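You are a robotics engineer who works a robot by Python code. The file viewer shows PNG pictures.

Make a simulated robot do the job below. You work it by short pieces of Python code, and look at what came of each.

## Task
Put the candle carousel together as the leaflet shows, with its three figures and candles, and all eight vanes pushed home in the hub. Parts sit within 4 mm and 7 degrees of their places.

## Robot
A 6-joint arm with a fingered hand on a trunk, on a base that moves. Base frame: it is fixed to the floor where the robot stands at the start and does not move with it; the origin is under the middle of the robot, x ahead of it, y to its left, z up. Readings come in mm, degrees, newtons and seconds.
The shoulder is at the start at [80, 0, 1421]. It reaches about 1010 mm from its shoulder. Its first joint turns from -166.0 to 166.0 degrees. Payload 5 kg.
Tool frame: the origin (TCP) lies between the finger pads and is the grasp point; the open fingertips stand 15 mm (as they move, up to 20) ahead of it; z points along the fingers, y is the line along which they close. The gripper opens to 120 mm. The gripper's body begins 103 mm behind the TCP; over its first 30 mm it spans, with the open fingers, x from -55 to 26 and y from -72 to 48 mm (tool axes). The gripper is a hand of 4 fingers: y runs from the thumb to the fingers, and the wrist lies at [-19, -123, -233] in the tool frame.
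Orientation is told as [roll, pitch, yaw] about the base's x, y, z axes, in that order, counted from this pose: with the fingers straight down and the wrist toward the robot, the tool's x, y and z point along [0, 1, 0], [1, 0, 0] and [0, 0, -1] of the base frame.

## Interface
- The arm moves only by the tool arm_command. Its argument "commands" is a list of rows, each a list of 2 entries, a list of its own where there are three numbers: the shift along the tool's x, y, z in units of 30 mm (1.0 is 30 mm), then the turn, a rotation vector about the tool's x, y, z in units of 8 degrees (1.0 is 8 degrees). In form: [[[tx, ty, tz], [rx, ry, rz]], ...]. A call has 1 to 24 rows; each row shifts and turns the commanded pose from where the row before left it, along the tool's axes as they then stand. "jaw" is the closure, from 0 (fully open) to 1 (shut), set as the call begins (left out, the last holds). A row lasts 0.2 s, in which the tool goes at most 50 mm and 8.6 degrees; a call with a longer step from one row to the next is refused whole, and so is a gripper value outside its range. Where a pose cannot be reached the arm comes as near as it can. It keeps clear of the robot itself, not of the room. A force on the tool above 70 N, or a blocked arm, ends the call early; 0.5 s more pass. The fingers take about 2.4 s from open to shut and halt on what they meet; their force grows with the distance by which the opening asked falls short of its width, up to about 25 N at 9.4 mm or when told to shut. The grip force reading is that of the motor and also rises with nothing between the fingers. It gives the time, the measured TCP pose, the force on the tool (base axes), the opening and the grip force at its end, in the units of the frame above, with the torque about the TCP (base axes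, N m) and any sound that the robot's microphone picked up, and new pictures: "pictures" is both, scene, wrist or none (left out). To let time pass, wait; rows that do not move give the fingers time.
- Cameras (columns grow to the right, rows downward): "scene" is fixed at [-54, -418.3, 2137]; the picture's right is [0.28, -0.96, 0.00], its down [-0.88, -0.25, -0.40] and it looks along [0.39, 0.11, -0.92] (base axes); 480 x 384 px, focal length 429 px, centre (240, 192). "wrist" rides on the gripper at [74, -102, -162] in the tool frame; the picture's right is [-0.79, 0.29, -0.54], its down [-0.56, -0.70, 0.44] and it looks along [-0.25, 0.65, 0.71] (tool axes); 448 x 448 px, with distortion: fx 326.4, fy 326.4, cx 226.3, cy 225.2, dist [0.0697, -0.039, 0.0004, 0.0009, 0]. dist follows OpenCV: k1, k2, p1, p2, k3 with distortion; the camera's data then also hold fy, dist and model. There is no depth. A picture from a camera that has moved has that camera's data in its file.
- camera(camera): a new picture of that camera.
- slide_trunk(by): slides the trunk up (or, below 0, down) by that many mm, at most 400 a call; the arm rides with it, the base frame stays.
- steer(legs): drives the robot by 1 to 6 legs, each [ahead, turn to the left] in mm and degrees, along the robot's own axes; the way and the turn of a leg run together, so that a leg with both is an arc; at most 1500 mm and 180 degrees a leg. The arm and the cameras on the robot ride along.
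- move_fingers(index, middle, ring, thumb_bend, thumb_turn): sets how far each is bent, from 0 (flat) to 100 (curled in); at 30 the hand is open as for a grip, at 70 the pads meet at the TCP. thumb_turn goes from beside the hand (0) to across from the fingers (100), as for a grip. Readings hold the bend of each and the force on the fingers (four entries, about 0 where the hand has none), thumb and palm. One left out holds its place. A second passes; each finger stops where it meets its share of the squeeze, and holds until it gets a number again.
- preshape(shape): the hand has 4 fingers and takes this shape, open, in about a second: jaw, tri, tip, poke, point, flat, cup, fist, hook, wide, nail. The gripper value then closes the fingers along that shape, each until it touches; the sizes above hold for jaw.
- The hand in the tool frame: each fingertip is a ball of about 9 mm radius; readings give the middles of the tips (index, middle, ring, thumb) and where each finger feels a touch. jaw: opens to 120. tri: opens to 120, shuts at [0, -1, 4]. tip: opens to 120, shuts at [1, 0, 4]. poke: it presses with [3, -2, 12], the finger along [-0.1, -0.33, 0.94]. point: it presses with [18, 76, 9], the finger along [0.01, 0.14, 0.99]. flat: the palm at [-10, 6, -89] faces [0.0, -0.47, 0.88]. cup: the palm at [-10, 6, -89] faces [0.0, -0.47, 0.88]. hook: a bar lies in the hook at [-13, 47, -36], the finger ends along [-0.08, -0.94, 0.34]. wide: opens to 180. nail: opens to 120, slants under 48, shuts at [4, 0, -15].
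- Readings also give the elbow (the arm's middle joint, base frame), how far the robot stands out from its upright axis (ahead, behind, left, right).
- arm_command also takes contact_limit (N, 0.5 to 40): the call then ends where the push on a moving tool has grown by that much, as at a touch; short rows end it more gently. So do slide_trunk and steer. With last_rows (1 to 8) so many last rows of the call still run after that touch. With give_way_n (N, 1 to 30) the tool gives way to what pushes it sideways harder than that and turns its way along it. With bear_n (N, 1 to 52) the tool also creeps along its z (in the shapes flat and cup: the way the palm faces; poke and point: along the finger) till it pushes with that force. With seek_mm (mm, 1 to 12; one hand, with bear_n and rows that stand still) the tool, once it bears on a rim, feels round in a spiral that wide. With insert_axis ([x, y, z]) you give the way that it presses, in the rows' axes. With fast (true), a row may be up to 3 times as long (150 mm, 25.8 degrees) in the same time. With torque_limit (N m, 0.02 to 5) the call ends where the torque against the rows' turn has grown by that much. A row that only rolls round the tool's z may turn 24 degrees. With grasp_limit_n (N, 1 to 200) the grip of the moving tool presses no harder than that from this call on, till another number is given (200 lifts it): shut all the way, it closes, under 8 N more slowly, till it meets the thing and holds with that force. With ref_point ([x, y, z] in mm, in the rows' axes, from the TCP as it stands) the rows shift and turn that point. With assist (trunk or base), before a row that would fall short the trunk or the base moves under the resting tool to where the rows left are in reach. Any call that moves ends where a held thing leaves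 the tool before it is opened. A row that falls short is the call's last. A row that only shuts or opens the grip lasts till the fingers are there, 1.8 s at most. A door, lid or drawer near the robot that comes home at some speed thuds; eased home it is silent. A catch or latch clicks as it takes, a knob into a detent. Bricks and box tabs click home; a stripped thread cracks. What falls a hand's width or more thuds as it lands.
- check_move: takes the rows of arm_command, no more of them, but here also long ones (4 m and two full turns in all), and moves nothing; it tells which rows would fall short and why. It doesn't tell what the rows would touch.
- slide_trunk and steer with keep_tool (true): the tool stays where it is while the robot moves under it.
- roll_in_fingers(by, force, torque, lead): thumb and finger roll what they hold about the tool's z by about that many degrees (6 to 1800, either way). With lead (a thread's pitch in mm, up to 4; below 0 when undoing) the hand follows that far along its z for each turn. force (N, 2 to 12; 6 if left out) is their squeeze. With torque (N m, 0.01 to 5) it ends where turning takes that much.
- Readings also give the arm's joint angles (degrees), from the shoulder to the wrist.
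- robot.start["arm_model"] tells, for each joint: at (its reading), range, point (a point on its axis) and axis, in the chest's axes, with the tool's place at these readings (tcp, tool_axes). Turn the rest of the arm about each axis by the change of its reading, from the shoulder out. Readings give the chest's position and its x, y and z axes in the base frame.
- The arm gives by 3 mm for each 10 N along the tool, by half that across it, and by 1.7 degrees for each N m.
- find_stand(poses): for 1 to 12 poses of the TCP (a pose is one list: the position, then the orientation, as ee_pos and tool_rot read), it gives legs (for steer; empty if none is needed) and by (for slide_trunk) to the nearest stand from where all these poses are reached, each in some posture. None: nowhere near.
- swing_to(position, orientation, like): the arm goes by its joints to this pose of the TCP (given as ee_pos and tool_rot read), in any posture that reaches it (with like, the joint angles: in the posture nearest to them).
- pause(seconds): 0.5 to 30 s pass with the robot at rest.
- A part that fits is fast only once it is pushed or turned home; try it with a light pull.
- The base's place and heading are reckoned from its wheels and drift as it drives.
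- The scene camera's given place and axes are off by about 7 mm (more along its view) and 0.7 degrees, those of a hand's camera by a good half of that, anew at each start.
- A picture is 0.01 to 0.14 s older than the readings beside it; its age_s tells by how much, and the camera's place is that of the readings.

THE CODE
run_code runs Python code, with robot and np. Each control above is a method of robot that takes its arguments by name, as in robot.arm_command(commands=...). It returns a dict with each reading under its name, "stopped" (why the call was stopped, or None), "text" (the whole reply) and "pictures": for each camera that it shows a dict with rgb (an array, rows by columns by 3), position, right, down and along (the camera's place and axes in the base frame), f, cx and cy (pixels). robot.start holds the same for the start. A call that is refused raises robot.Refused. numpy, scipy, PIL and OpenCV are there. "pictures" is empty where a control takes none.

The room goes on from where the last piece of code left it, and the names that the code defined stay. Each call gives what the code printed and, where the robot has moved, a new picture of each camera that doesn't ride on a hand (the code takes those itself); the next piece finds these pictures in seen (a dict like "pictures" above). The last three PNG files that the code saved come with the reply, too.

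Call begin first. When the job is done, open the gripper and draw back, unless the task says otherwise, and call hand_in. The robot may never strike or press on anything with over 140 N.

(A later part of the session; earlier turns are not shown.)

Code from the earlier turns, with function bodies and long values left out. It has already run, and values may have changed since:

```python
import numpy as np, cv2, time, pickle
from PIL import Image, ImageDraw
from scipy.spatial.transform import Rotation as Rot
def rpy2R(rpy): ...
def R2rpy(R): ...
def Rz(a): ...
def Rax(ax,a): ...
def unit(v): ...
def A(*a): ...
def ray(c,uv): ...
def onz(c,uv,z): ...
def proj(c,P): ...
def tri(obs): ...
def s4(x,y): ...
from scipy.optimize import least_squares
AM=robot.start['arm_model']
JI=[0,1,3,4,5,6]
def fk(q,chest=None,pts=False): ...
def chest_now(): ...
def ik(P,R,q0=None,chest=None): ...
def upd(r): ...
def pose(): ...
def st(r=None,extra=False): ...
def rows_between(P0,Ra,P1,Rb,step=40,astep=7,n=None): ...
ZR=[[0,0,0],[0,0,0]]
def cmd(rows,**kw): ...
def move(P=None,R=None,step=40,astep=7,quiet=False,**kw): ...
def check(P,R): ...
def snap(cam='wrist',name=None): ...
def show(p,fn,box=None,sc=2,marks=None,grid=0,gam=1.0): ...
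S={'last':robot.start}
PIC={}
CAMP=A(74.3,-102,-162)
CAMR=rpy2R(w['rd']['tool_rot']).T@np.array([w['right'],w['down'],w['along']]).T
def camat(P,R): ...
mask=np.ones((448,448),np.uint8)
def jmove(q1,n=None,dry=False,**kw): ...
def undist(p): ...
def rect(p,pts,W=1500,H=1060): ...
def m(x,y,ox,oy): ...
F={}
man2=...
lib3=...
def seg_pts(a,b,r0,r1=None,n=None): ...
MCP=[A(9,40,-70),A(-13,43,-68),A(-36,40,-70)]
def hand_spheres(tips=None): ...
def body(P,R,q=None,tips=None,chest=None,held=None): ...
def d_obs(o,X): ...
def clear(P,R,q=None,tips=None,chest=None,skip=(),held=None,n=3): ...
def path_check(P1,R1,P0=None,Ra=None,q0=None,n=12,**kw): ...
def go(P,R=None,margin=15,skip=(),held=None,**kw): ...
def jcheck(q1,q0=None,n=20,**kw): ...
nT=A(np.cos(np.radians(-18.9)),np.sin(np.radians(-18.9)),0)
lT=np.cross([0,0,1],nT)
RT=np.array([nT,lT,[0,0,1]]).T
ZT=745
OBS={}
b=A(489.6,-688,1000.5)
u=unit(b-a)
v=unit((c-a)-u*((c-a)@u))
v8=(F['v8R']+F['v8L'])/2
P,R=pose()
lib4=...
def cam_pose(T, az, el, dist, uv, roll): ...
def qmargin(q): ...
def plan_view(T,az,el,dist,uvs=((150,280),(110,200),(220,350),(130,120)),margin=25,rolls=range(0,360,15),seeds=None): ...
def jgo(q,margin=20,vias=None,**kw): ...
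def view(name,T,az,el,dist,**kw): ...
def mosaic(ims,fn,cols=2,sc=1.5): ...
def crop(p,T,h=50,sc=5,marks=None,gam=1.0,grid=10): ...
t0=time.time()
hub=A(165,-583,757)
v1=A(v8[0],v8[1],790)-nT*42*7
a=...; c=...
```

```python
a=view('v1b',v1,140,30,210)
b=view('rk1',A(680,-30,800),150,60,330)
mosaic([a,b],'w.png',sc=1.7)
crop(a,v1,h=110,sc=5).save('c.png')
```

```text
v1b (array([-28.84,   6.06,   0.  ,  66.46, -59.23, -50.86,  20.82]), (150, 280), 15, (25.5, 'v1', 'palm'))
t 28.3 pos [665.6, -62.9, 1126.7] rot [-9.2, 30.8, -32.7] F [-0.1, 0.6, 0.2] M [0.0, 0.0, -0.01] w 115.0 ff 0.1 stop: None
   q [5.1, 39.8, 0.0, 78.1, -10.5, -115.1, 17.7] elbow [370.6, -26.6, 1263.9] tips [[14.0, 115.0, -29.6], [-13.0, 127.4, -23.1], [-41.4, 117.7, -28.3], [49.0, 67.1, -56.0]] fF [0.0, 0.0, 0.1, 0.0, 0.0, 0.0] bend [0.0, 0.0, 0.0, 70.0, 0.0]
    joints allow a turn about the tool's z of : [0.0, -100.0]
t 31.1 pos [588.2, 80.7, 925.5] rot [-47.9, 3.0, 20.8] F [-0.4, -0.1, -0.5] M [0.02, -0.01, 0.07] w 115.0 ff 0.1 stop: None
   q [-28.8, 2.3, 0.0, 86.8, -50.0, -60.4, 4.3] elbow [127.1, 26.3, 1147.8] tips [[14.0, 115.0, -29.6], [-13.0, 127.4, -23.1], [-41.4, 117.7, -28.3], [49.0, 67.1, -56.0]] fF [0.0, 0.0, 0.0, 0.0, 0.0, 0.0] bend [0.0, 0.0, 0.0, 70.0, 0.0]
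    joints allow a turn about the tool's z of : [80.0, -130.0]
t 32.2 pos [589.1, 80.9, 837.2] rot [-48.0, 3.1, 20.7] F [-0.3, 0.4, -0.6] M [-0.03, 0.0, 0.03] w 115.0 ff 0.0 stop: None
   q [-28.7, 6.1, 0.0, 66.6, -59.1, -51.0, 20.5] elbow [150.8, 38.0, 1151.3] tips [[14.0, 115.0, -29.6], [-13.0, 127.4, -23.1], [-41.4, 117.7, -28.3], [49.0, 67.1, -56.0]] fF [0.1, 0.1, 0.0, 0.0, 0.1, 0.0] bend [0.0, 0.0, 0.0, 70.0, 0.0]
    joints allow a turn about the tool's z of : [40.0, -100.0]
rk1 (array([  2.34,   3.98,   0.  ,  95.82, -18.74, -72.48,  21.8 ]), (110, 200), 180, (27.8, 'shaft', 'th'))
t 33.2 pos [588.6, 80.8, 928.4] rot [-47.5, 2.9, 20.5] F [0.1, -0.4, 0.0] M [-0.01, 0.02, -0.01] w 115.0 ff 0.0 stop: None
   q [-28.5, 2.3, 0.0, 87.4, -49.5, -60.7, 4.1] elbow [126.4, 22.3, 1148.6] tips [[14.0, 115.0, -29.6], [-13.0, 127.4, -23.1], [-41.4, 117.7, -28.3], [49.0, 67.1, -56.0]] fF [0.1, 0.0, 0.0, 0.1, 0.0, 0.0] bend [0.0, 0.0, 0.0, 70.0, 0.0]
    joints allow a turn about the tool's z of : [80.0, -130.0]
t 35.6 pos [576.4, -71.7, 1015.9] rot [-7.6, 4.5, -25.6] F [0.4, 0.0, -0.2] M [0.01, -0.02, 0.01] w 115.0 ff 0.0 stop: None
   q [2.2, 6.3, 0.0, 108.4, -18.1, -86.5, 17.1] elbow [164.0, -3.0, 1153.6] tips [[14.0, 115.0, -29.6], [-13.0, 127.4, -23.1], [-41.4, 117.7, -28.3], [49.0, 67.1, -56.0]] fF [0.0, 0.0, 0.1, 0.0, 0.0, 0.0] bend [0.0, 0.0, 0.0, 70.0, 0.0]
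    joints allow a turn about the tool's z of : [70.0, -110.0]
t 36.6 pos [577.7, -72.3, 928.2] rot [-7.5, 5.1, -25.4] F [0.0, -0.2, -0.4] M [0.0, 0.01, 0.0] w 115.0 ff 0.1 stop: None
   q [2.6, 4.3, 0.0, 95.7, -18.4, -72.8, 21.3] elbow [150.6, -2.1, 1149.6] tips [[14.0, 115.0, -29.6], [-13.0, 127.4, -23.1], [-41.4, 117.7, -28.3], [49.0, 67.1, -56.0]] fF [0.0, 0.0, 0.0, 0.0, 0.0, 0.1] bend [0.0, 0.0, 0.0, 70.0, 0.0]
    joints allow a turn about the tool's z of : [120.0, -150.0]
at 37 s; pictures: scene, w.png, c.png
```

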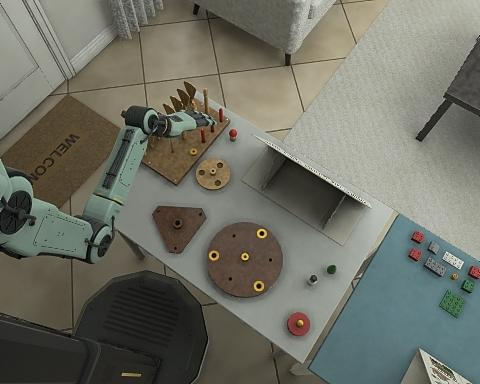

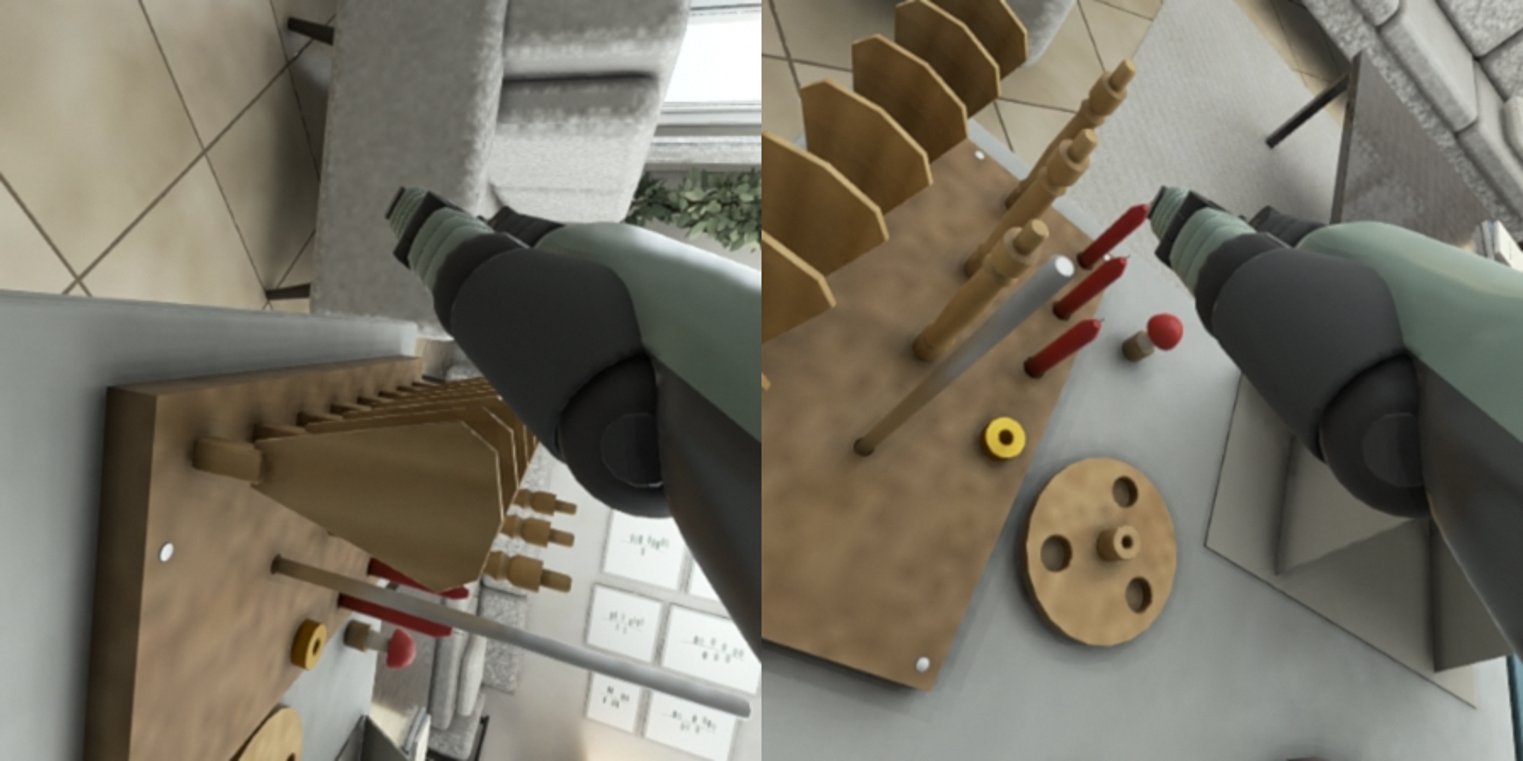

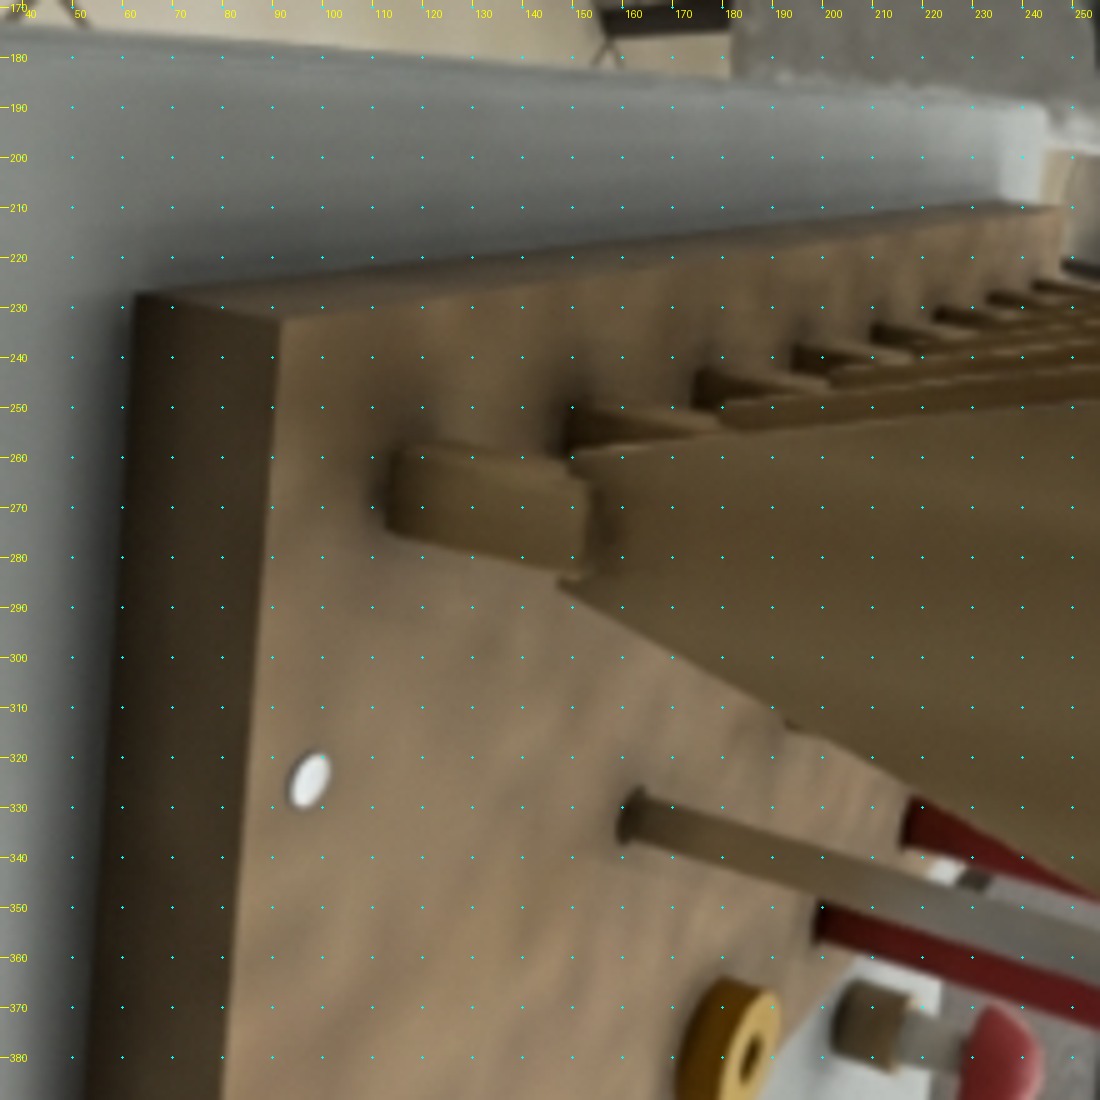

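```python
import io,contextlib
def qv(*a,**k):
    with contextlib.redirect_stdout(io.StringIO()) as f: p=view(*a,**k)
    print(f.getvalue().split('\n')[0], S['last']['stopped']); return p
a=qv('tr1',A(420,-150,755),140,70,300)
b=qv('bs1',F['Bc'],130,70,300,uvs=((170,300),(140,260)))
c=qv('fg1',A(260,-590,770),110,55,290,uvs=((170,300),(140,260)))
mosaic([a,b,c],'w.png',sc=1.5)
```

```text
tr1 (array([ 32.55, -12.74,   0.  , 106.35, -13.03, -82.52,  -8.45]), (130, 120), 225, (59.3, 'base', 'f1')) None
bs1 (array([ 77.94,  -6.72,   0.  ,  97.93,  17.14, -66.95, -12.55]), (140, 260), 285, (93.6, 'base', 'f1')) None
fg1 (array([ 88.24,   8.59,   0.  ,  70.23,  25.19, -39.65, -17.03]), (140, 260), 105, (88.3, 'hub', 'f2')) None
at 43 s; pictures: scene, w.png
```

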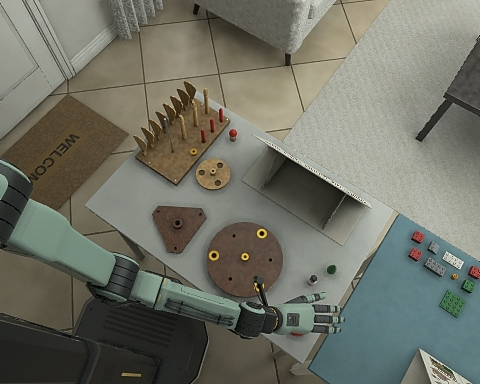

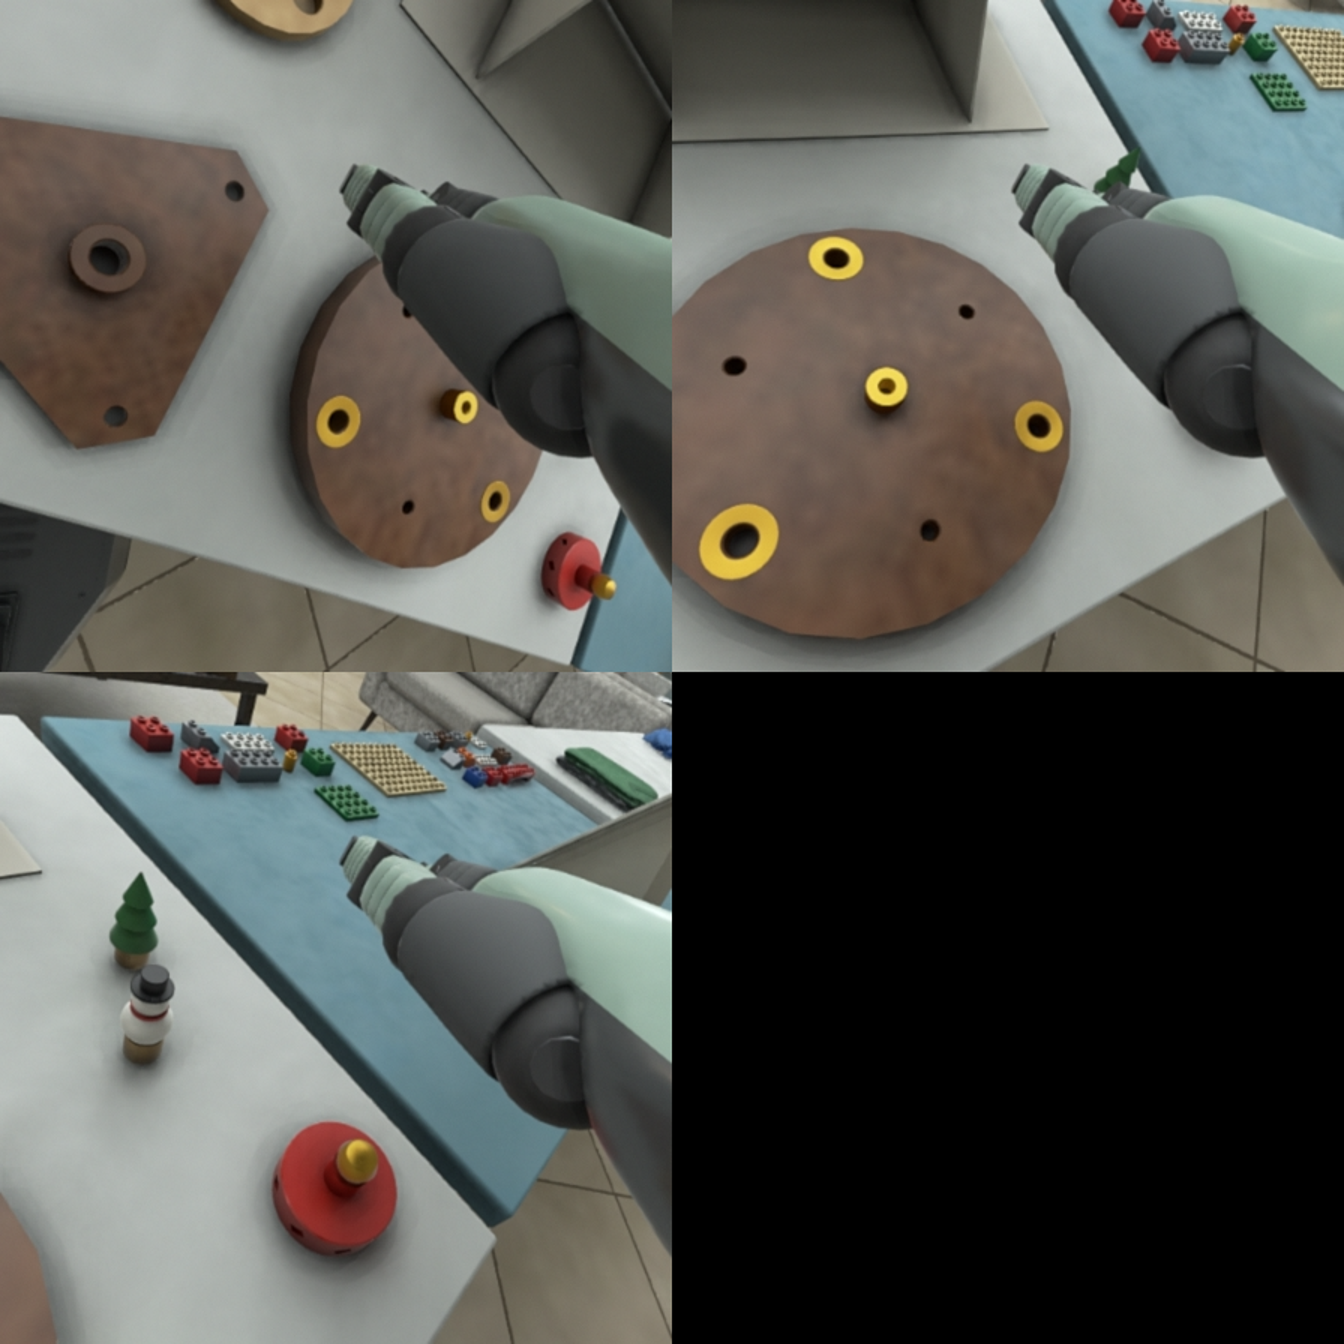

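```python
print(onz(PIC['s0'],(418,348),1000),onz(PIC['s0'],(403,384),750),onz(PIC['s0'],(310,368),745),onz(PIC['s0'],(398,214),745))
OBS['blue']=('box',A(280,-1150,725),RT,A(330,420,25))
OBS['blueleaf']=('box',A(-30,-1100,880),RT,A(110,260,135))
for az,el,d in [(100,22,200),(110,25,190),(90,25,190),(120,28,200)]:
    c=plan_view(hub,az,el,d,margin=20,uvs=((110,200),(130,120),(150,280),(90,260)),rolls=range(0,360,10)); print(az,el,d,len(c),c[:2])
```

```text
[ 138.68 -824.84 1000.  ] [  68.12 -883.43  750.  ] [  35.27 -611.22  745.  ] [ 602.6  -798.34  745.  ]
100 22 200 16 [(np.float64(99.86252295041743), array([ 86.75,   8.77,   0.  ,  48.93, -23.65,  16.04, -37.95]), (110, 200), 340, (32.3, 'hub', 'th')), (np.float64(99.93669557626234), array([ 89.09,   9.57,   0.  ,  46.62, -26.28,  17.87, -26.36]), (110, 200), 350, (37.6, 'hub', 'th'))]
110 25 190 8 [(np.float64(140.563354530246), array([ 87.8 ,  11.87,   0.  ,  46.83, -62.5 ,  20.17, -20.17]), (110, 200), 350, (24.8, 'hub', 'th')), (np.float64(143.37838881765262), array([ 90.02,  12.98,   0.  ,  44.89, -62.43,  21.67, -11.31]), (110, 200), 0, (27.1, 'hub', 'th'))]
90 25 190 21 [(np.float64(92.45974443582767), array([ 86.04,  10.97,   0.  ,  43.72,  21.71,  15.4 , -54.18]), (110, 200), 340, (37.9, 'hub', 'th')), (np.float64(93.17398716347), array([ 87.73,  11.86,   0.  ,  40.02,  16.  ,  17.44, -39.08]), (110, 200), 350, (38.8, 'hub', 'th'))]
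120 28 200 4 [(np.float64(229.31548866287653), array([  97.25,   18.6 ,    0.  ,   37.77,   98.09,  -33.2 , -164.39]), (110, 200), 40, (36.2, 'hub', 'th')), (np.float64(230.07998093986646), array([  98.99,   21.9 ,    0.  ,   30.44,  102.91,  -34.55, -161.32]), (110, 200), 50, (40.2, 'hub', 'th'))]
at 43 s; pictures: none, as the robot has not moved
```

```python
lib5 = r'''
from scipy import ndimage as ndi
def blob(p,uv,rpx,kind):
    h=int(max(6,rpx*2.0+4)); u,v=int(round(uv[0])),int(round(uv[1]))
    if u-h<0 or v-h<0 or u+h>=p['rgb'].shape[1] or v+h>=p['rgb'].shape[0]:
        h=min(u,v,p['rgb'].shape[1]-1-u,p['rgb'].shape[0]-1-v)
        if h<rpx*1.15+2: return None
    a=p['rgb'][v-h:v+h+1,u-h:u+h+1].astype(np.float32); K=6
    a=cv2.resize(a,None,fx=K,fy=K,interpolation=cv2.INTER_CUBIC)
    if kind=='dark': s=-a[...,0]
    elif kind=='white': s=a[...,2]
    elif kind=='yellow': s=a[...,1]-a[...,2]
    elif kind=='red': s=a[...,0]-a[...,1]
    yy,xx=np.mgrid[:s.shape[0],:s.shape[1]]; cx=(uv[0]-u+h+.5)*K-.5; cy=(uv[1]-v+h+.5)*K-.5
    rr=np.hypot(xx-cx,yy-cy)/K
    hi=np.percentile(s[rr<rpx+1.5],90 if kind!='yellow' else 75); ring=(rr>rpx*1.25+1)&(rr<rpx*1.6+3)
    if not ring.any(): ring=rr>rpx*1.1
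    lo=np.median(s[ring])
    if hi-lo<12: return None
    l,n=ndi.label(ndi.binary_fill_holes(s>(hi+lo)/2)); best=None
    for i in range(1,n+1):
        mk=l==i; ar=mk.sum()/K/K
        if ar<np.pi*rpx**2*.3 or ar>np.pi*rpx**2*1.9+4: continue
        if mk[0].any() or mk[-1].any() or mk[:,0].any() or mk[:,-1].any(): continue
        x,y=xx[mk].mean(),yy[mk].mean(); d=np.hypot(x-cx,y-cy)/K
        if d<max(4,rpx*.8) and (best is None or d<best[0]): best=(d,A((x+.5)/K-.5+u-h,(y+.5)/K-.5+v-h),ar)
    return None if best is None else best[1]
HE=np.zeros(6)
def cor(p,he=None):
    he=HE if he is None else he
    raw=p.get('raw',p); M=np.array([raw['right'],raw['down'],raw['along']]).T
    U,_,Vt=np.linalg.svd(M); M=U@Vt
    c=dict(p); c['raw']=raw; c['position']=raw['position']+M@he[:3]; M=M@Rot.from_rotvec(np.radians(he[3:6])).as_matrix()
    c.update(right=M[:,0],down=M[:,1],along=M[:,2]); return c
'''
open('lib5.py','w').write(lib5); exec(lib5)
F['H3']=onz(PIC['bs1'],m(930,530,672,0),766); F['sNL']=onz(PIC['v1b'],(97.5,324.5),763)
FK={'H1':(4.5,'dark'),'H2':(4.5,'dark'),'H3':(4.5,'dark'),'C1':(14.5,'yellow'),'C2':(14.5,'yellow'),'C3':(14.5,'yellow'),'sNR':(3.5,'white'),'sFR':(3.5,'white'),'sFL':(3.5,'white'),'sNL':(3.5,'white'),'D':(3.5,'dark'),'W':(3.5,'dark'),'Bc':(3.5,'dark')}
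VW=['a_flat','l0','l1','l2','l3','c0','c1','c2','v1b','rk1','tr1','bs1','fg1']
def collect(VW,FK):
    O=[]; tiles=[]
    for k in VW:
        p=cor(PIC[k])
        for n,(r,kind) in FK.items():
            d=(F[n]-p['position'])@p['along']
            if d<50: continue
            uv=proj(p,F[n])
            if not(3<uv[0]<445 and 3<uv[1]<445) or not mask[int(uv[1]),int(uv[0])]: continue
            b=blob(p,uv,r*326/d,kind)
            if b is None: continue
            O.append((k,n,b)); h=int(r*326/d*1.5+4)
            im=crop(p,b,h=h,sc=50/h,marks=[b],grid=0).resize((100,100)); ImageDraw.Draw(im).text((0,0),'%d %s %s'%(len(O)-1,k,n),fill=(0,255,255)); tiles.append(im)
    return O,tiles
O,tiles=collect(VW,FK); mosaic(tiles,'t.png',cols=11,sc=1.2); print(len(O))
```

```text
68
at 43 s; pictures: t.png
```

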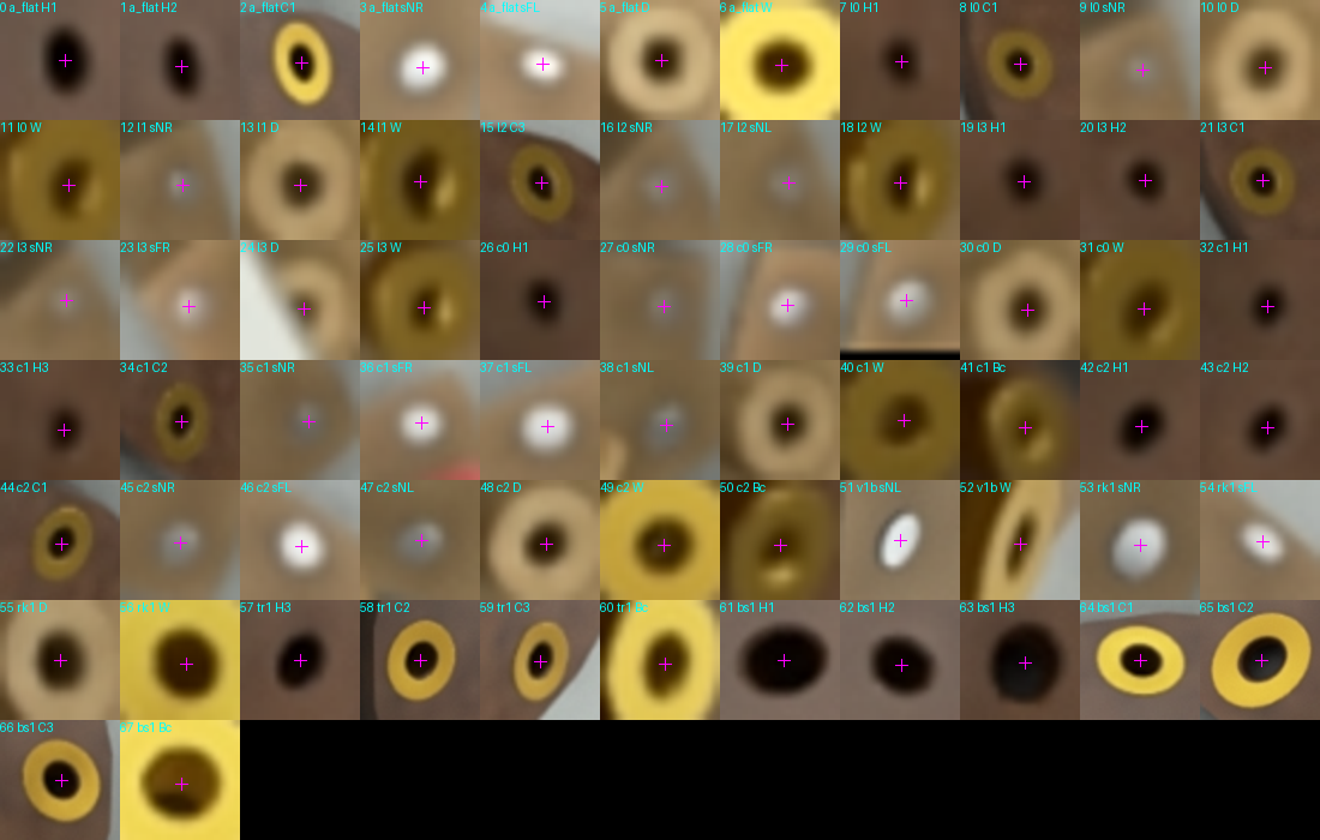

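```python
bad={11,14,18,25,31,41,50,24,52}
O0=[o for i,o in enumerate(O) if i not in bad]
def BA(O,pv=(0.4,0.06),verbose=True):
    global HE
    names=sorted({o[1] for o in O}); vs=sorted({o[0] for o in O})
    def unpack(x): return x[:6],dict(zip(names,x[6:6+3*len(names)].reshape(-1,3))),dict(zip(vs,x[6+3*len(names):].reshape(-1,6)))
    def f(x):
        he,X,V=unpack(x); C={k:cor(PIC[k],he+V[k]) for k in vs}
        r=[(proj(C[k],X[n])-uv)/0.25 for k,n,uv in O]
        return np.r_[np.ravel(r),he[:3]/4,he[3:]/.5,np.ravel([np.r_[V[k][:3]/pv[0],V[k][3:]/pv[1]] for k in vs])]
    x0=np.r_[HE,np.ravel([F[n] for n in names]),np.zeros(6*len(vs))]
    s=least_squares(f,x0,loss='soft_l1',x_scale='jac',max_nfev=30); he,X,V=unpack(s.x)
    cov=np.linalg.inv(s.jac.T@s.jac); sd=np.sqrt(np.diag(cov))
    print('he',he,'sd',sd[:6],'rms px',np.sqrt(np.mean(s.fun[:2*len(O)]**2))*.25)
    if verbose:
        for i,n in enumerate(names): print(n,X[n],sd[6+3*i:9+3*i])
        for k in vs: print(k,V[k])
    return he,X,V
he,X,V=BA(O0)
```

```text
he [ 0.82  0.04 -3.47  0.09 -0.02  0.24] sd [0.78 0.71 1.02 0.07 0.07 0.09] rms px 0.08429919103778923
Bc [ 313.35 -366.24  782.31] [0.51 0.56 1.16]
C1 [ 409.82 -398.48  766.99] [0.5  0.46 1.07]
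C2 [ 292.75 -265.82  766.98] [0.47 0.4  1.03]
C3 [ 236.71 -433.57  767.13] [0.56 0.7  1.12]
D [ 583.96 -172.96  775.82] [0.41 0.4  1.03]
H1 [ 376.16 -310.77  765.98] [0.45 0.37 1.02]
H2 [ 330.12 -448.59  766.23] [0.53 0.59 1.11]
H3 [ 234.12 -339.67  766.08] [0.51 0.53 1.11]
W [640.32 -81.82 772.38] [0.49 0.5  1.14]
sFL [853.1  -44.5  762.29] [0.62 0.68 1.22]
sFR [ 813.48 -158.24  762.36] [0.54 0.63 1.38]
sNL [556.65  58.69 762.45] [0.55 0.51 0.81]
sNR [517.43 -54.92 762.66] [0.45 0.4  0.95]
a_flat [ 0.01  0.05  0.27 -0.01  0.02 -0.  ]
bs1 [ 0.08 -0.07  0.06  0.01  0.01  0.  ]
c0 [-0.21 -0.13  0.13  0.05 -0.06  0.02]
c1 [-0.11  0.24 -0.08 -0.04 -0.   -0.03]
c2 [ 0.14  0.16 -0.09 -0.05  0.02  0.02]
l0 [-0.09  0.17  0.03 -0.06 -0.02  0.04]
l1 [ 0.21  0.11 -0.11 -0.05  0.08 -0.01]
l2 [-0.14 -0.19 -0.04  0.1  -0.04  0.01]
l3 [ 0.04 -0.05 -0.01  0.02  0.01 -0.02]
rk1 [ 0.36  0.05 -0.4   0.01  0.02 -0.04]
tr1 [-0.28 -0.1   0.08  0.02 -0.04  0.01]
v1b [ 0.04 -0.23  0.07  0.02  0.01  0.01]
at 43 s; pictures: none, as the robot has not moved
```

```python
HE=he.copy(); F.update(X); BC=A(313.3,-366.0,766)
with contextlib.redirect_stdout(io.StringIO()):
    go(pose()[0]+A(0,30,90))
    q,e=ik(A(400,-150,1000),rpy2R([0,0,-30]),[10,0,0,120,0,-90,0]); jgo(q)
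st(None,True)
TIPS={}; ims=[]
for sh in ['tip','tri','jaw','nail']:
    upd(robot.preshape(shape=sh)); TIPS[sh]=[]
    for j in [0.3,0.5,0.7,0.8,0.9,1.0]:
        r=cmd([ZR]*3,jaw=j); r=upd(robot.pause(seconds=0.6)); TIPS[sh].append((j,r['gripper_width'],r['fingertips'])); print(sh,j,r['gripper_width'],r['fingertips'],r['bend'],r['finger_force'])
        if j==0.9: ims.append(snap(name='h_'+sh))
    cmd([ZR],jaw=0.5)
mosaic(ims,'w.png',sc=1.5)
```

```text
t 46.7 pos [402.2, -193.9, 990.4] rot [1.4, -0.5, -35.6] F [0.0, 1.6, 0.1] M [0.02, 0.04, -0.03] w 115.0 ff 0.1 stop: None
   q [34.6, -17.4, 0.0, 125.7, 0.7, -70.8, 1.4] elbow [7.9, 47.4, 1152.4] tips [[14.0, 115.0, -29.6], [-13.0, 127.4, -23.1], [-41.4, 117.7, -28.3], [49.0, 67.1, -56.0]] fF [0.0, 0.0, 0.0, 0.0, 0.0, 0.1] bend [0.0, 0.0, 0.0, 70.0, 0.0]
    out of reach, approached as far as the arm can : row 12 (row 12: the arm would meet the robot's body; short by 13.0 mm and 2.0 degrees)
    joints allow a turn about the tool's z of : [0.0, -90.0]
tip 0.3 87.1 [[-0.5, 50.9, 5.4], [-11.6, -5.3, -55.1], [-32.6, -8.3, -66.1], [-0.3, -51.5, 4.1]] [41.0, 93.0, 95.0, 41.0, 99.0] 0.0
tip 0.5 58.8 [[0.4, 39.6, 5.1], [-11.8, -4.6, -56.1], [-32.8, -8.3, -64.4], [-0.5, -40.5, 3.9]] [50.0, 93.0, 95.0, 50.0, 100.0] 0.1
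tip 0.7 33.4 [[0.0, 27.3, 5.2], [-12.1, -4.5, -56.5], [-33.0, -8.9, -65.9], [0.7, -27.7, 4.5]] [57.0, 93.0, 95.0, 59.0, 100.0] 0.0
tip 0.8 23.9 [[0.7, 20.6, 5.0], [-10.9, -4.2, -55.8], [-33.6, -7.3, -65.1], [-0.1, -21.4, 4.2]] [61.0, 93.0, 95.0, 62.0, 100.0] 0.1
tip 0.9 12.9 [[2.1, 16.0, 4.6], [-10.9, -4.2, -55.8], [-32.8, -8.5, -64.5], [-0.1, -16.6, 3.0]] [65.0, 93.0, 95.0, 66.0, 100.0] 0.1
tip 1.0 0.3 [[3.1, 5.4, 4.7], [-11.4, -3.4, -68.5], [-32.9, -6.6, -76.9], [-0.6, -5.7, 2.9]] [70.0, 100.0, 100.0, 70.0, 100.0] 24.9
tri 0.3 83.7 [[11.2, 50.8, 4.6], [-10.9, 51.1, 5.4], [-32.8, -8.6, -65.6], [-0.3, -52.4, 3.6]] [42.0, 42.0, 95.0, 42.0, 99.0] 0.0
tri 0.5 60.3 [[11.6, 39.2, 4.7], [-11.0, 39.0, 5.4], [-33.0, -7.9, -65.8], [0.2, -39.7, 3.2]] [50.0, 50.0, 95.0, 50.0, 100.0] 0.0
tri 0.7 34.8 [[11.0, 27.1, 5.6], [-11.9, 27.2, 4.6], [-33.0, -7.9, -65.8], [0.5, -27.6, 3.8]] [58.0, 58.0, 95.0, 58.0, 100.0] 0.0
tri 0.8 24.6 [[11.2, 20.8, 4.9], [-11.6, 20.5, 4.3], [-33.0, -7.9, -65.8], [0.2, -22.6, 3.0]] [62.0, 62.0, 95.0, 62.0, 100.0] 0.1
tri 0.9 11.8 [[12.1, 14.9, 5.3], [-11.2, 14.7, 4.8], [-33.0, -7.9, -65.8], [0.1, -14.9, 2.5]] [65.0, 66.0, 95.0, 66.0, 100.0] 0.0
tri 1.0 0.0 [[11.2, 4.0, 5.6], [-10.9, 2.6, 4.5], [-33.4, -6.0, -76.2], [0.9, -2.4, 2.2]] [71.0, 71.0, 100.0, 70.0, 100.0] 25.1
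jaw 0.3 85.7 [[7.4, 51.4, 4.8], [-13.5, 51.8, 4.7], [-34.9, 51.3, -0.2], [0.2, -51.9, 3.9]] [42.0, 42.0, 42.0, 41.0, 99.0] 0.1
jaw 0.5 59.9 [[6.4, 37.5, 5.4], [-13.8, 39.8, 5.2], [-34.3, 39.2, 0.0], [0.0, -39.9, 4.7]] [50.0, 50.0, 50.0, 50.0, 100.0] 0.1
jaw 0.7 36.9 [[6.9, 26.5, 5.5], [-13.7, 26.7, 5.5], [-36.1, 26.5, 0.0], [-0.1, -28.1, 3.2]] [58.0, 58.0, 58.0, 58.0, 100.0] 0.2
jaw 0.8 22.8 [[8.2, 19.9, 4.7], [-14.1, 21.2, 5.1], [-35.3, 21.7, 0.5], [-0.7, -22.0, 3.9]] [63.0, 62.0, 62.0, 63.0, 100.0] 0.1
jaw 0.9 11.8 [[7.7, 15.6, 4.8], [-14.1, 14.5, 4.6], [-35.9, 15.7, 0.4], [-0.8, -16.3, 3.9]] [66.0, 67.0, 66.0, 66.0, 100.0] 0.2
jaw 1.0 0.0 [[7.5, 6.8, 5.2], [-14.3, 2.8, 3.2], [-36.1, 5.8, -0.1], [-1.7, -1.8, 2.6]] [70.0, 72.0, 71.0, 70.0, 100.0] 25.3
nail 0.3 83.9 [[0.5, 50.6, 4.6], [-11.8, -3.4, -55.6], [-32.6, -7.7, -64.7], [-0.4, -52.1, 4.2]] [42.0, 93.0, 95.0, 42.0, 99.0] 0.0
nail 0.5 59.7 [[0.4, 38.6, -4.6], [-12.7, -3.9, -54.8], [-32.6, -7.7, -64.7], [0.1, -40.4, -7.0]] [54.0, 93.0, 95.0, 42.0, 100.0] 0.1
nail 0.7 36.3 [[3.2, 27.3, -14.8], [-12.7, -3.9, -54.8], [-33.2, -8.0, -64.9], [3.1, -28.4, -16.7]] [70.0, 93.0, 95.0, 48.0, 100.0] 0.1
nail 0.8 24.1 [[4.2, 21.8, -13.9], [-12.0, -3.6, -56.3], [-33.2, -8.0, -64.9], [3.2, -21.7, -17.4]] [72.0, 93.0, 95.0, 48.0, 100.0] 0.0
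nail 0.9 12.1 [[4.8, 15.4, -14.0], [-11.2, -3.5, -54.1], [-33.2, -8.0, -64.9], [3.0, -16.7, -17.3]] [73.0, 93.0, 95.0, 48.0, 100.0] 0.0
nail 1.0 0.0 [[7.2, 4.2, -14.7], [-11.6, -3.0, -69.1], [-32.4, -4.8, -77.5], [2.2, -6.9, -16.3]] [76.0, 100.0, 100.0, 54.0, 100.0] 25.1
at 107 s; pictures: scene, w.png
```

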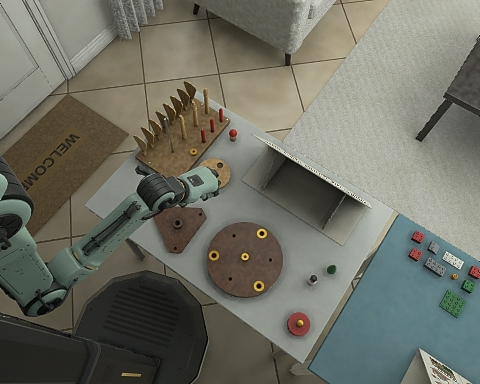

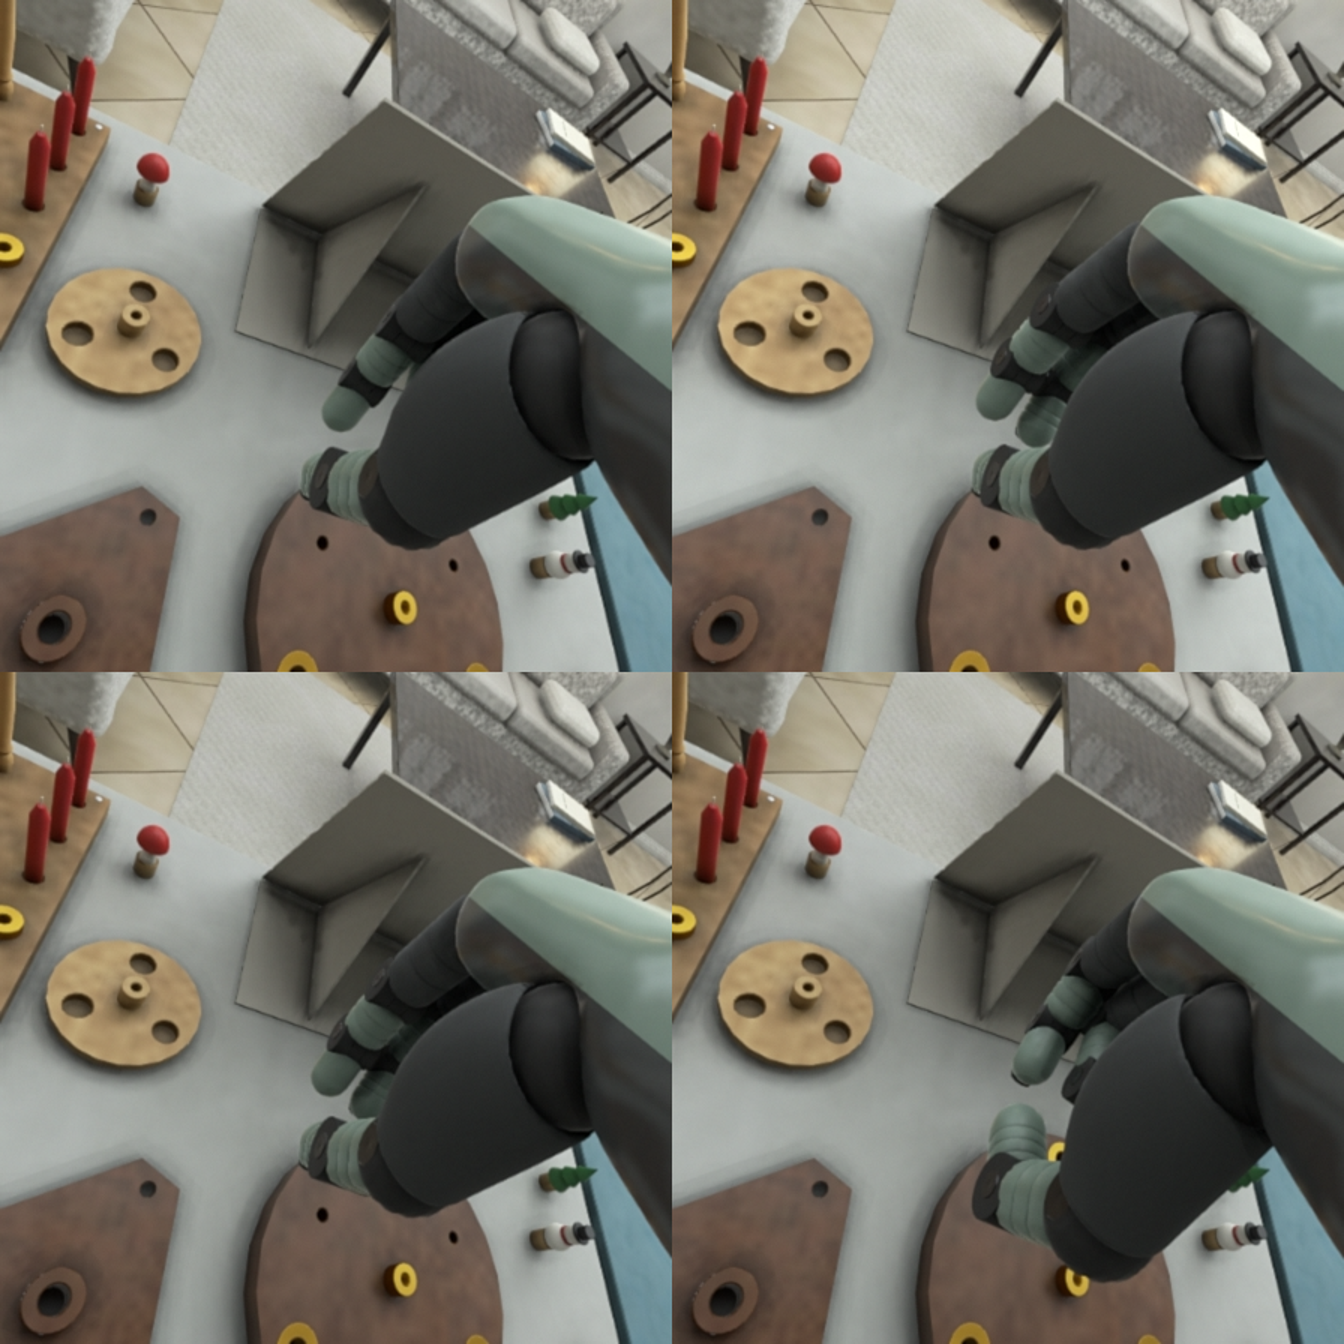

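```python
def toolpose(p):
    raw=p.get('raw',p); M=np.array([raw['right'],raw['down'],raw['along']]).T; R=M@CAMR.T
    U,_,Vt=np.linalg.svd(R); R=U@Vt
    return raw['position']-R@CAMP,R
# refine CAMP,CAMR as the mean over all pictures
ps=[p for k,p in PIC.items() if 'dist' in p]
cs=np.array([p['tcp'][1].T@(p['position']-p['tcp'][0]) for p in ps]); print(cs.mean(0),cs.std(0))
Ms=Rot.from_matrix([p['tcp'][1].T@np.array([p['right'],p['down'],p['along']]).T for p in ps]); print(np.degrees((Ms*Ms.mean().inv()).as_rotvec()).std(0))
CAMR=Ms.mean().as_matrix(); CAMP=cs.mean(0); print(CAMR*100)
def toolcam():
    return cor(camat(np.zeros(3),np.eye(3)))
tc=toolcam()
def onplane(c,uv,p0,n):
    d=ray(c,uv); n=np.array(n,float); return c['position']+d*((np.array(p0)-c['position'])@n)/(d@n)
p=PIC['h_tip']
mk=[proj(tc,t) for t in [(1,15.5,4.7),(0,-15.5,3.7),(0,0,0)]]
show(p,'w.png',box=(180,130,400,380),sc=5,marks=mk,grid=10,gam=.7)
p=PIC['h_nail']
mk=[proj(tc,t) for t in [(4.5,15.4,-14),(3,-16,-17),(0,0,0)]]
show(p,'w2.png',box=(180,130,400,410),sc=4,marks=mk,grid=10,gam=.7)
```

```text
[  74.1  -101.59 -161.64] [0.61 0.68 1.13]
[0.05 0.07 0.09]
[[-78.92 -55.99 -25.22]
 [ 28.81 -70.03  65.32]
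 [-54.23  44.28  71.4 ]]
at 107 s; pictures: w.png, w2.png
```

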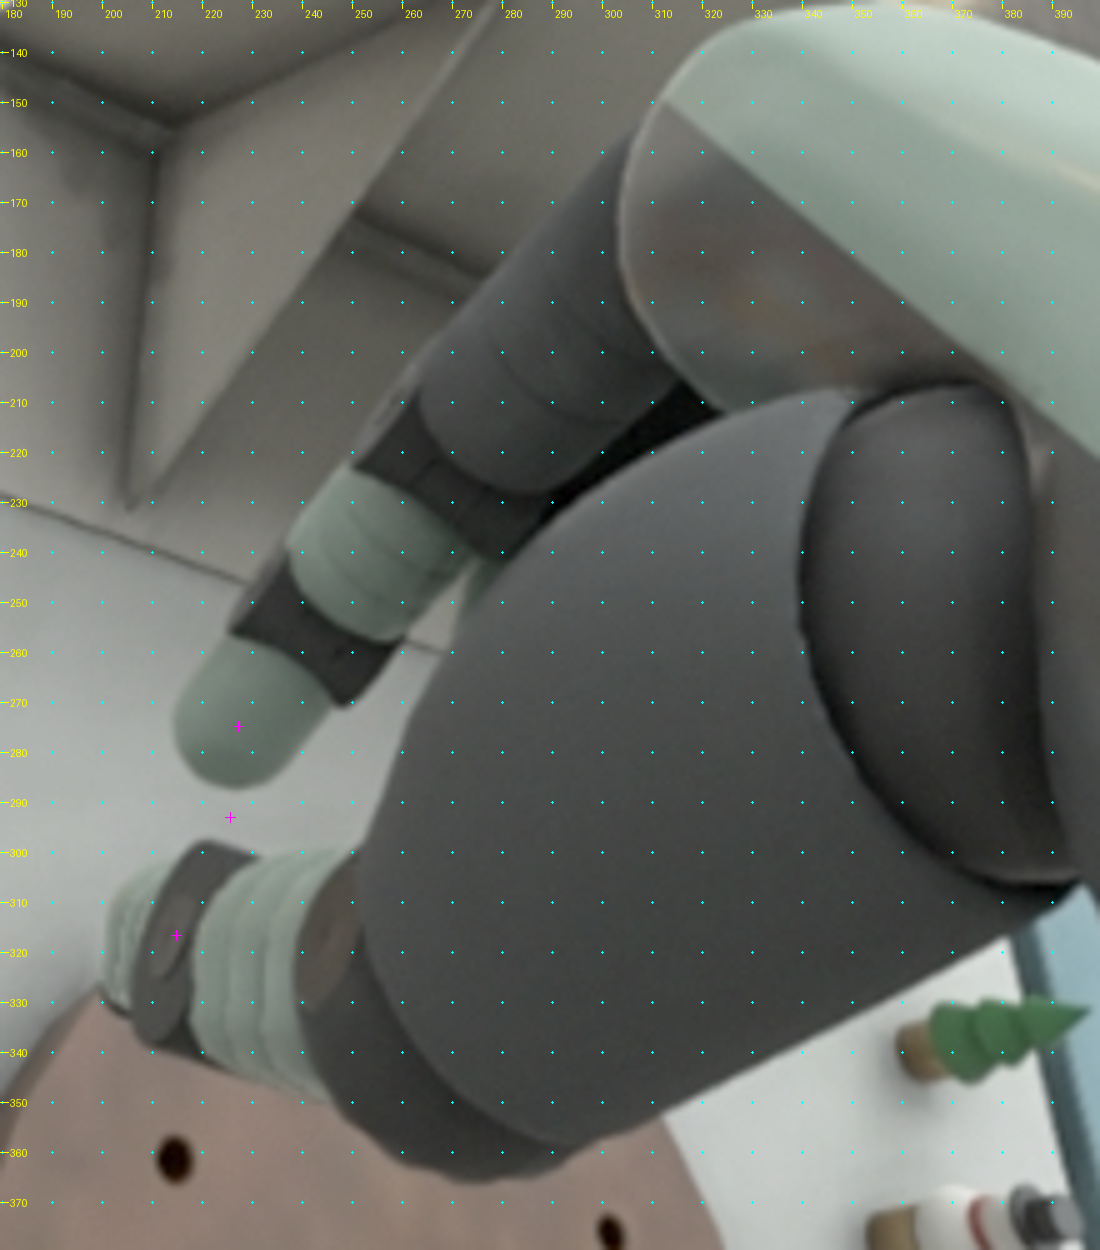

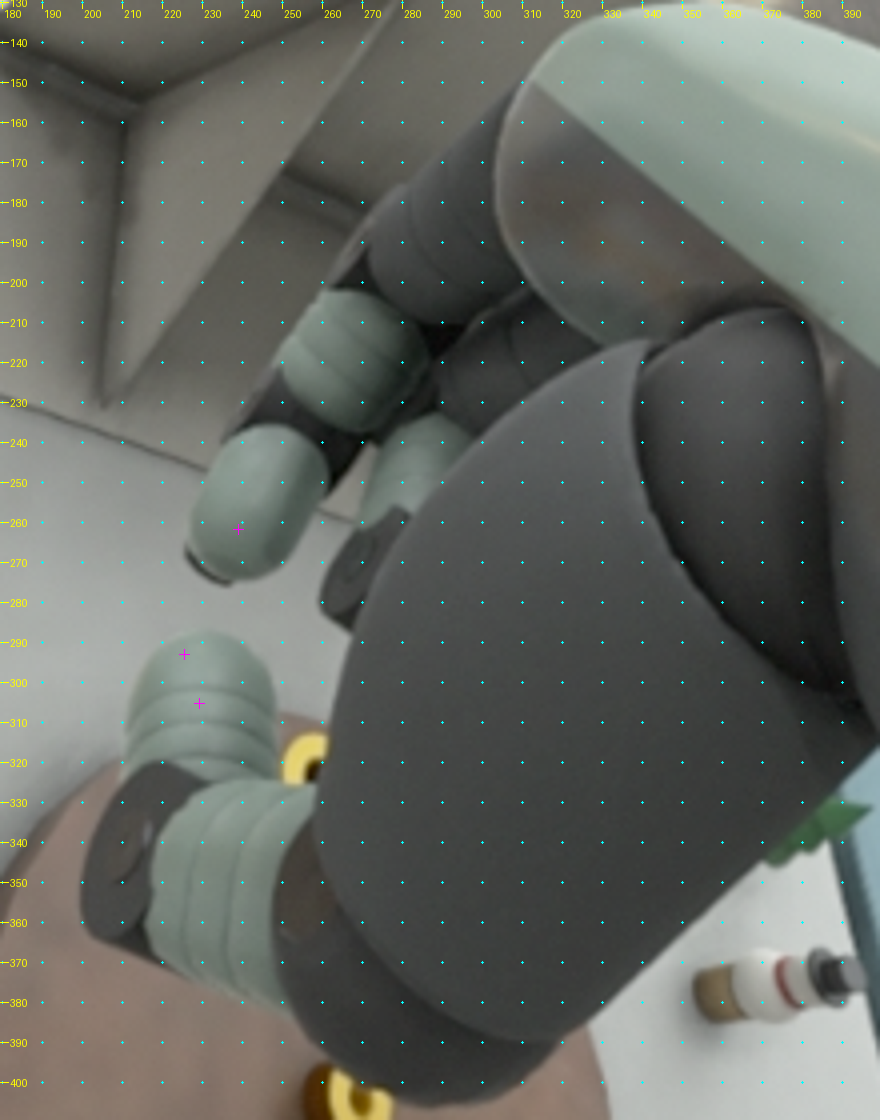

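```python
lib6 = r'''
def tp():
    p=robot.camera(camera='wrist')['pictures']['wrist']; S['tp']=toolpose(p); S['tpclock']=S['last']['clock']; return S['tp']
def perr(P,R,cur=None):
    p,r=cur or tp(); return p-P,np.degrees(Rot.from_matrix(r@R.T).as_rotvec())
def short(r): return [k for k in r if k.startswith('out of reach')]
def mv(P=None,R=None,step=40,astep=7,settle=1,**kw):
    P0,Ra=tp()
    P=P0 if P is None else np.array(P,float); R=Ra if R is None else R
    rows=rows_between(P0,Ra,P,R,step,astep)+[ZR]*settle
    while rows:
        r=cmd(rows[:24],**kw); rows=rows[24:]
        if r['stopped'] or short(r): st(r); break
    return r
def fine(P,R,tol=0.35,atol=0.15,it=4,**kw):
    P=np.array(P,float)
    for i in range(it):
        r=mv(P,R,**kw)
        if r['stopped'] or short(r): raise RuntimeError('stopped/short')
        e,a=perr(P,R)
        if np.abs(e).max()<tol and np.abs(a).max()<atol: break
    return e,a,i
'''
open('lib6.py','w').write(lib6); exec(lib6)
upd(robot.preshape(shape='tip'))
print(onplane(tc,(242,255),(3,0,0),(1,0,0)),onplane(tc,(270,222),(5,0,0),(1,0,0)),onplane(tc,(222,321),(1,0,0),(1,0,0)),onplane(tc,(262,332),(3,0,0),(1,0,0)))
P=A(480,-170,1000); R=rpy2R([0,0,-25]); print(path_check(P,R))
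for i in range(3):
    t0=time.time(); r=mv(P,R); print(perr(P,R),r['ee_pos'],time.time()-t0)
for d in [(1,0,0),(1,0,0),(-1,0,0),(-1,0,0),(0,1,0),(0,-1,0),(0,0,-1),(0,0,1),(0,0,0),(0,0,0)]:
    p0,r0=tp(); r=cmd([[list(r0.T@A(*d)/30),[0,0,0]],ZR]); print(d,perr(p0,r0),r['force'])
```

```text
[  3.    23.08 -11.78] [  5.    34.26 -38.95] [  1.   -22.53  -9.85] [  3.   -40.58 -54.39]
((104.9, 'leaflet', 'f0', 1.0), 0.0, array([ 25.85,  -7.98,   0.  , 119.71,   0.53, -74.74,  -0.83]))
(array([-1.14,  1.85,  0.22]), array([ 0.04, -0.05,  0.3 ])) [479.9, -169.1, 998.8] 1.9251160621643066
(array([ 0.47,  0.21, -0.18]), array([ 0.09, -0.12,  0.15])) [480.5, -170.8, 999.3] 1.3655726909637451
(array([ 0.09, -1.43, -0.96]), array([-0.09,  0.18, -0.08])) [480.7, -171.3, 999.6] 1.4688911437988281
(1, 0, 0) (array([1.68, 0.58, 0.08]), array([-0.08, -0.02, -0.1 ])) [0.4, -0.3, -0.5]
(1, 0, 0) (array([ 1.66,  0.18, -0.33]), array([ 0.08, -0.11, -0.03])) [-0.3, -0.2, -0.3]
(-1, 0, 0) (array([ 0.12, -0.1 ,  0.  ]), array([ 0.  , -0.01,  0.  ])) [-0.4, 0.4, 0.4]
(-1, 0, 0) (array([-3.73,  1.01, -0.27]), array([ 0.08,  0.1 , -0.02])) [0.8, 0.5, -0.5]
(0, 1, 0) (array([ 0.24, -0.19, -0.03]), array([ 0.01,  0.01, -0.01])) [-0.5, -0.4, 0.0]
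(0, -1, 0) (array([0., 0., 0.]), array([0., 0., 0.])) [0.4, -0.3, 0.2]
(0, 0, -1) (array([2.03, 0.17, 0.36]), array([-0.11,  0.04, -0.03])) [0.2, 0.0, -1.2]
(0, 0, 1) (array([-1.1 , -1.07,  0.38]), array([ 0.03, -0.04,  0.05])) [0.8, 0.1, -0.7]
(0, 0, 0) (array([ 0.09, -0.08, -0.02]), array([ 0.01,  0.  , -0.  ])) [0.3, 1.4, 0.0]
(0, 0, 0) (array([ 0.01,  0.01, -0.  ]), array([ 0., -0.,  0.])) [0.1, 0.0, 0.0]
at 116 s; pictures: scene
```

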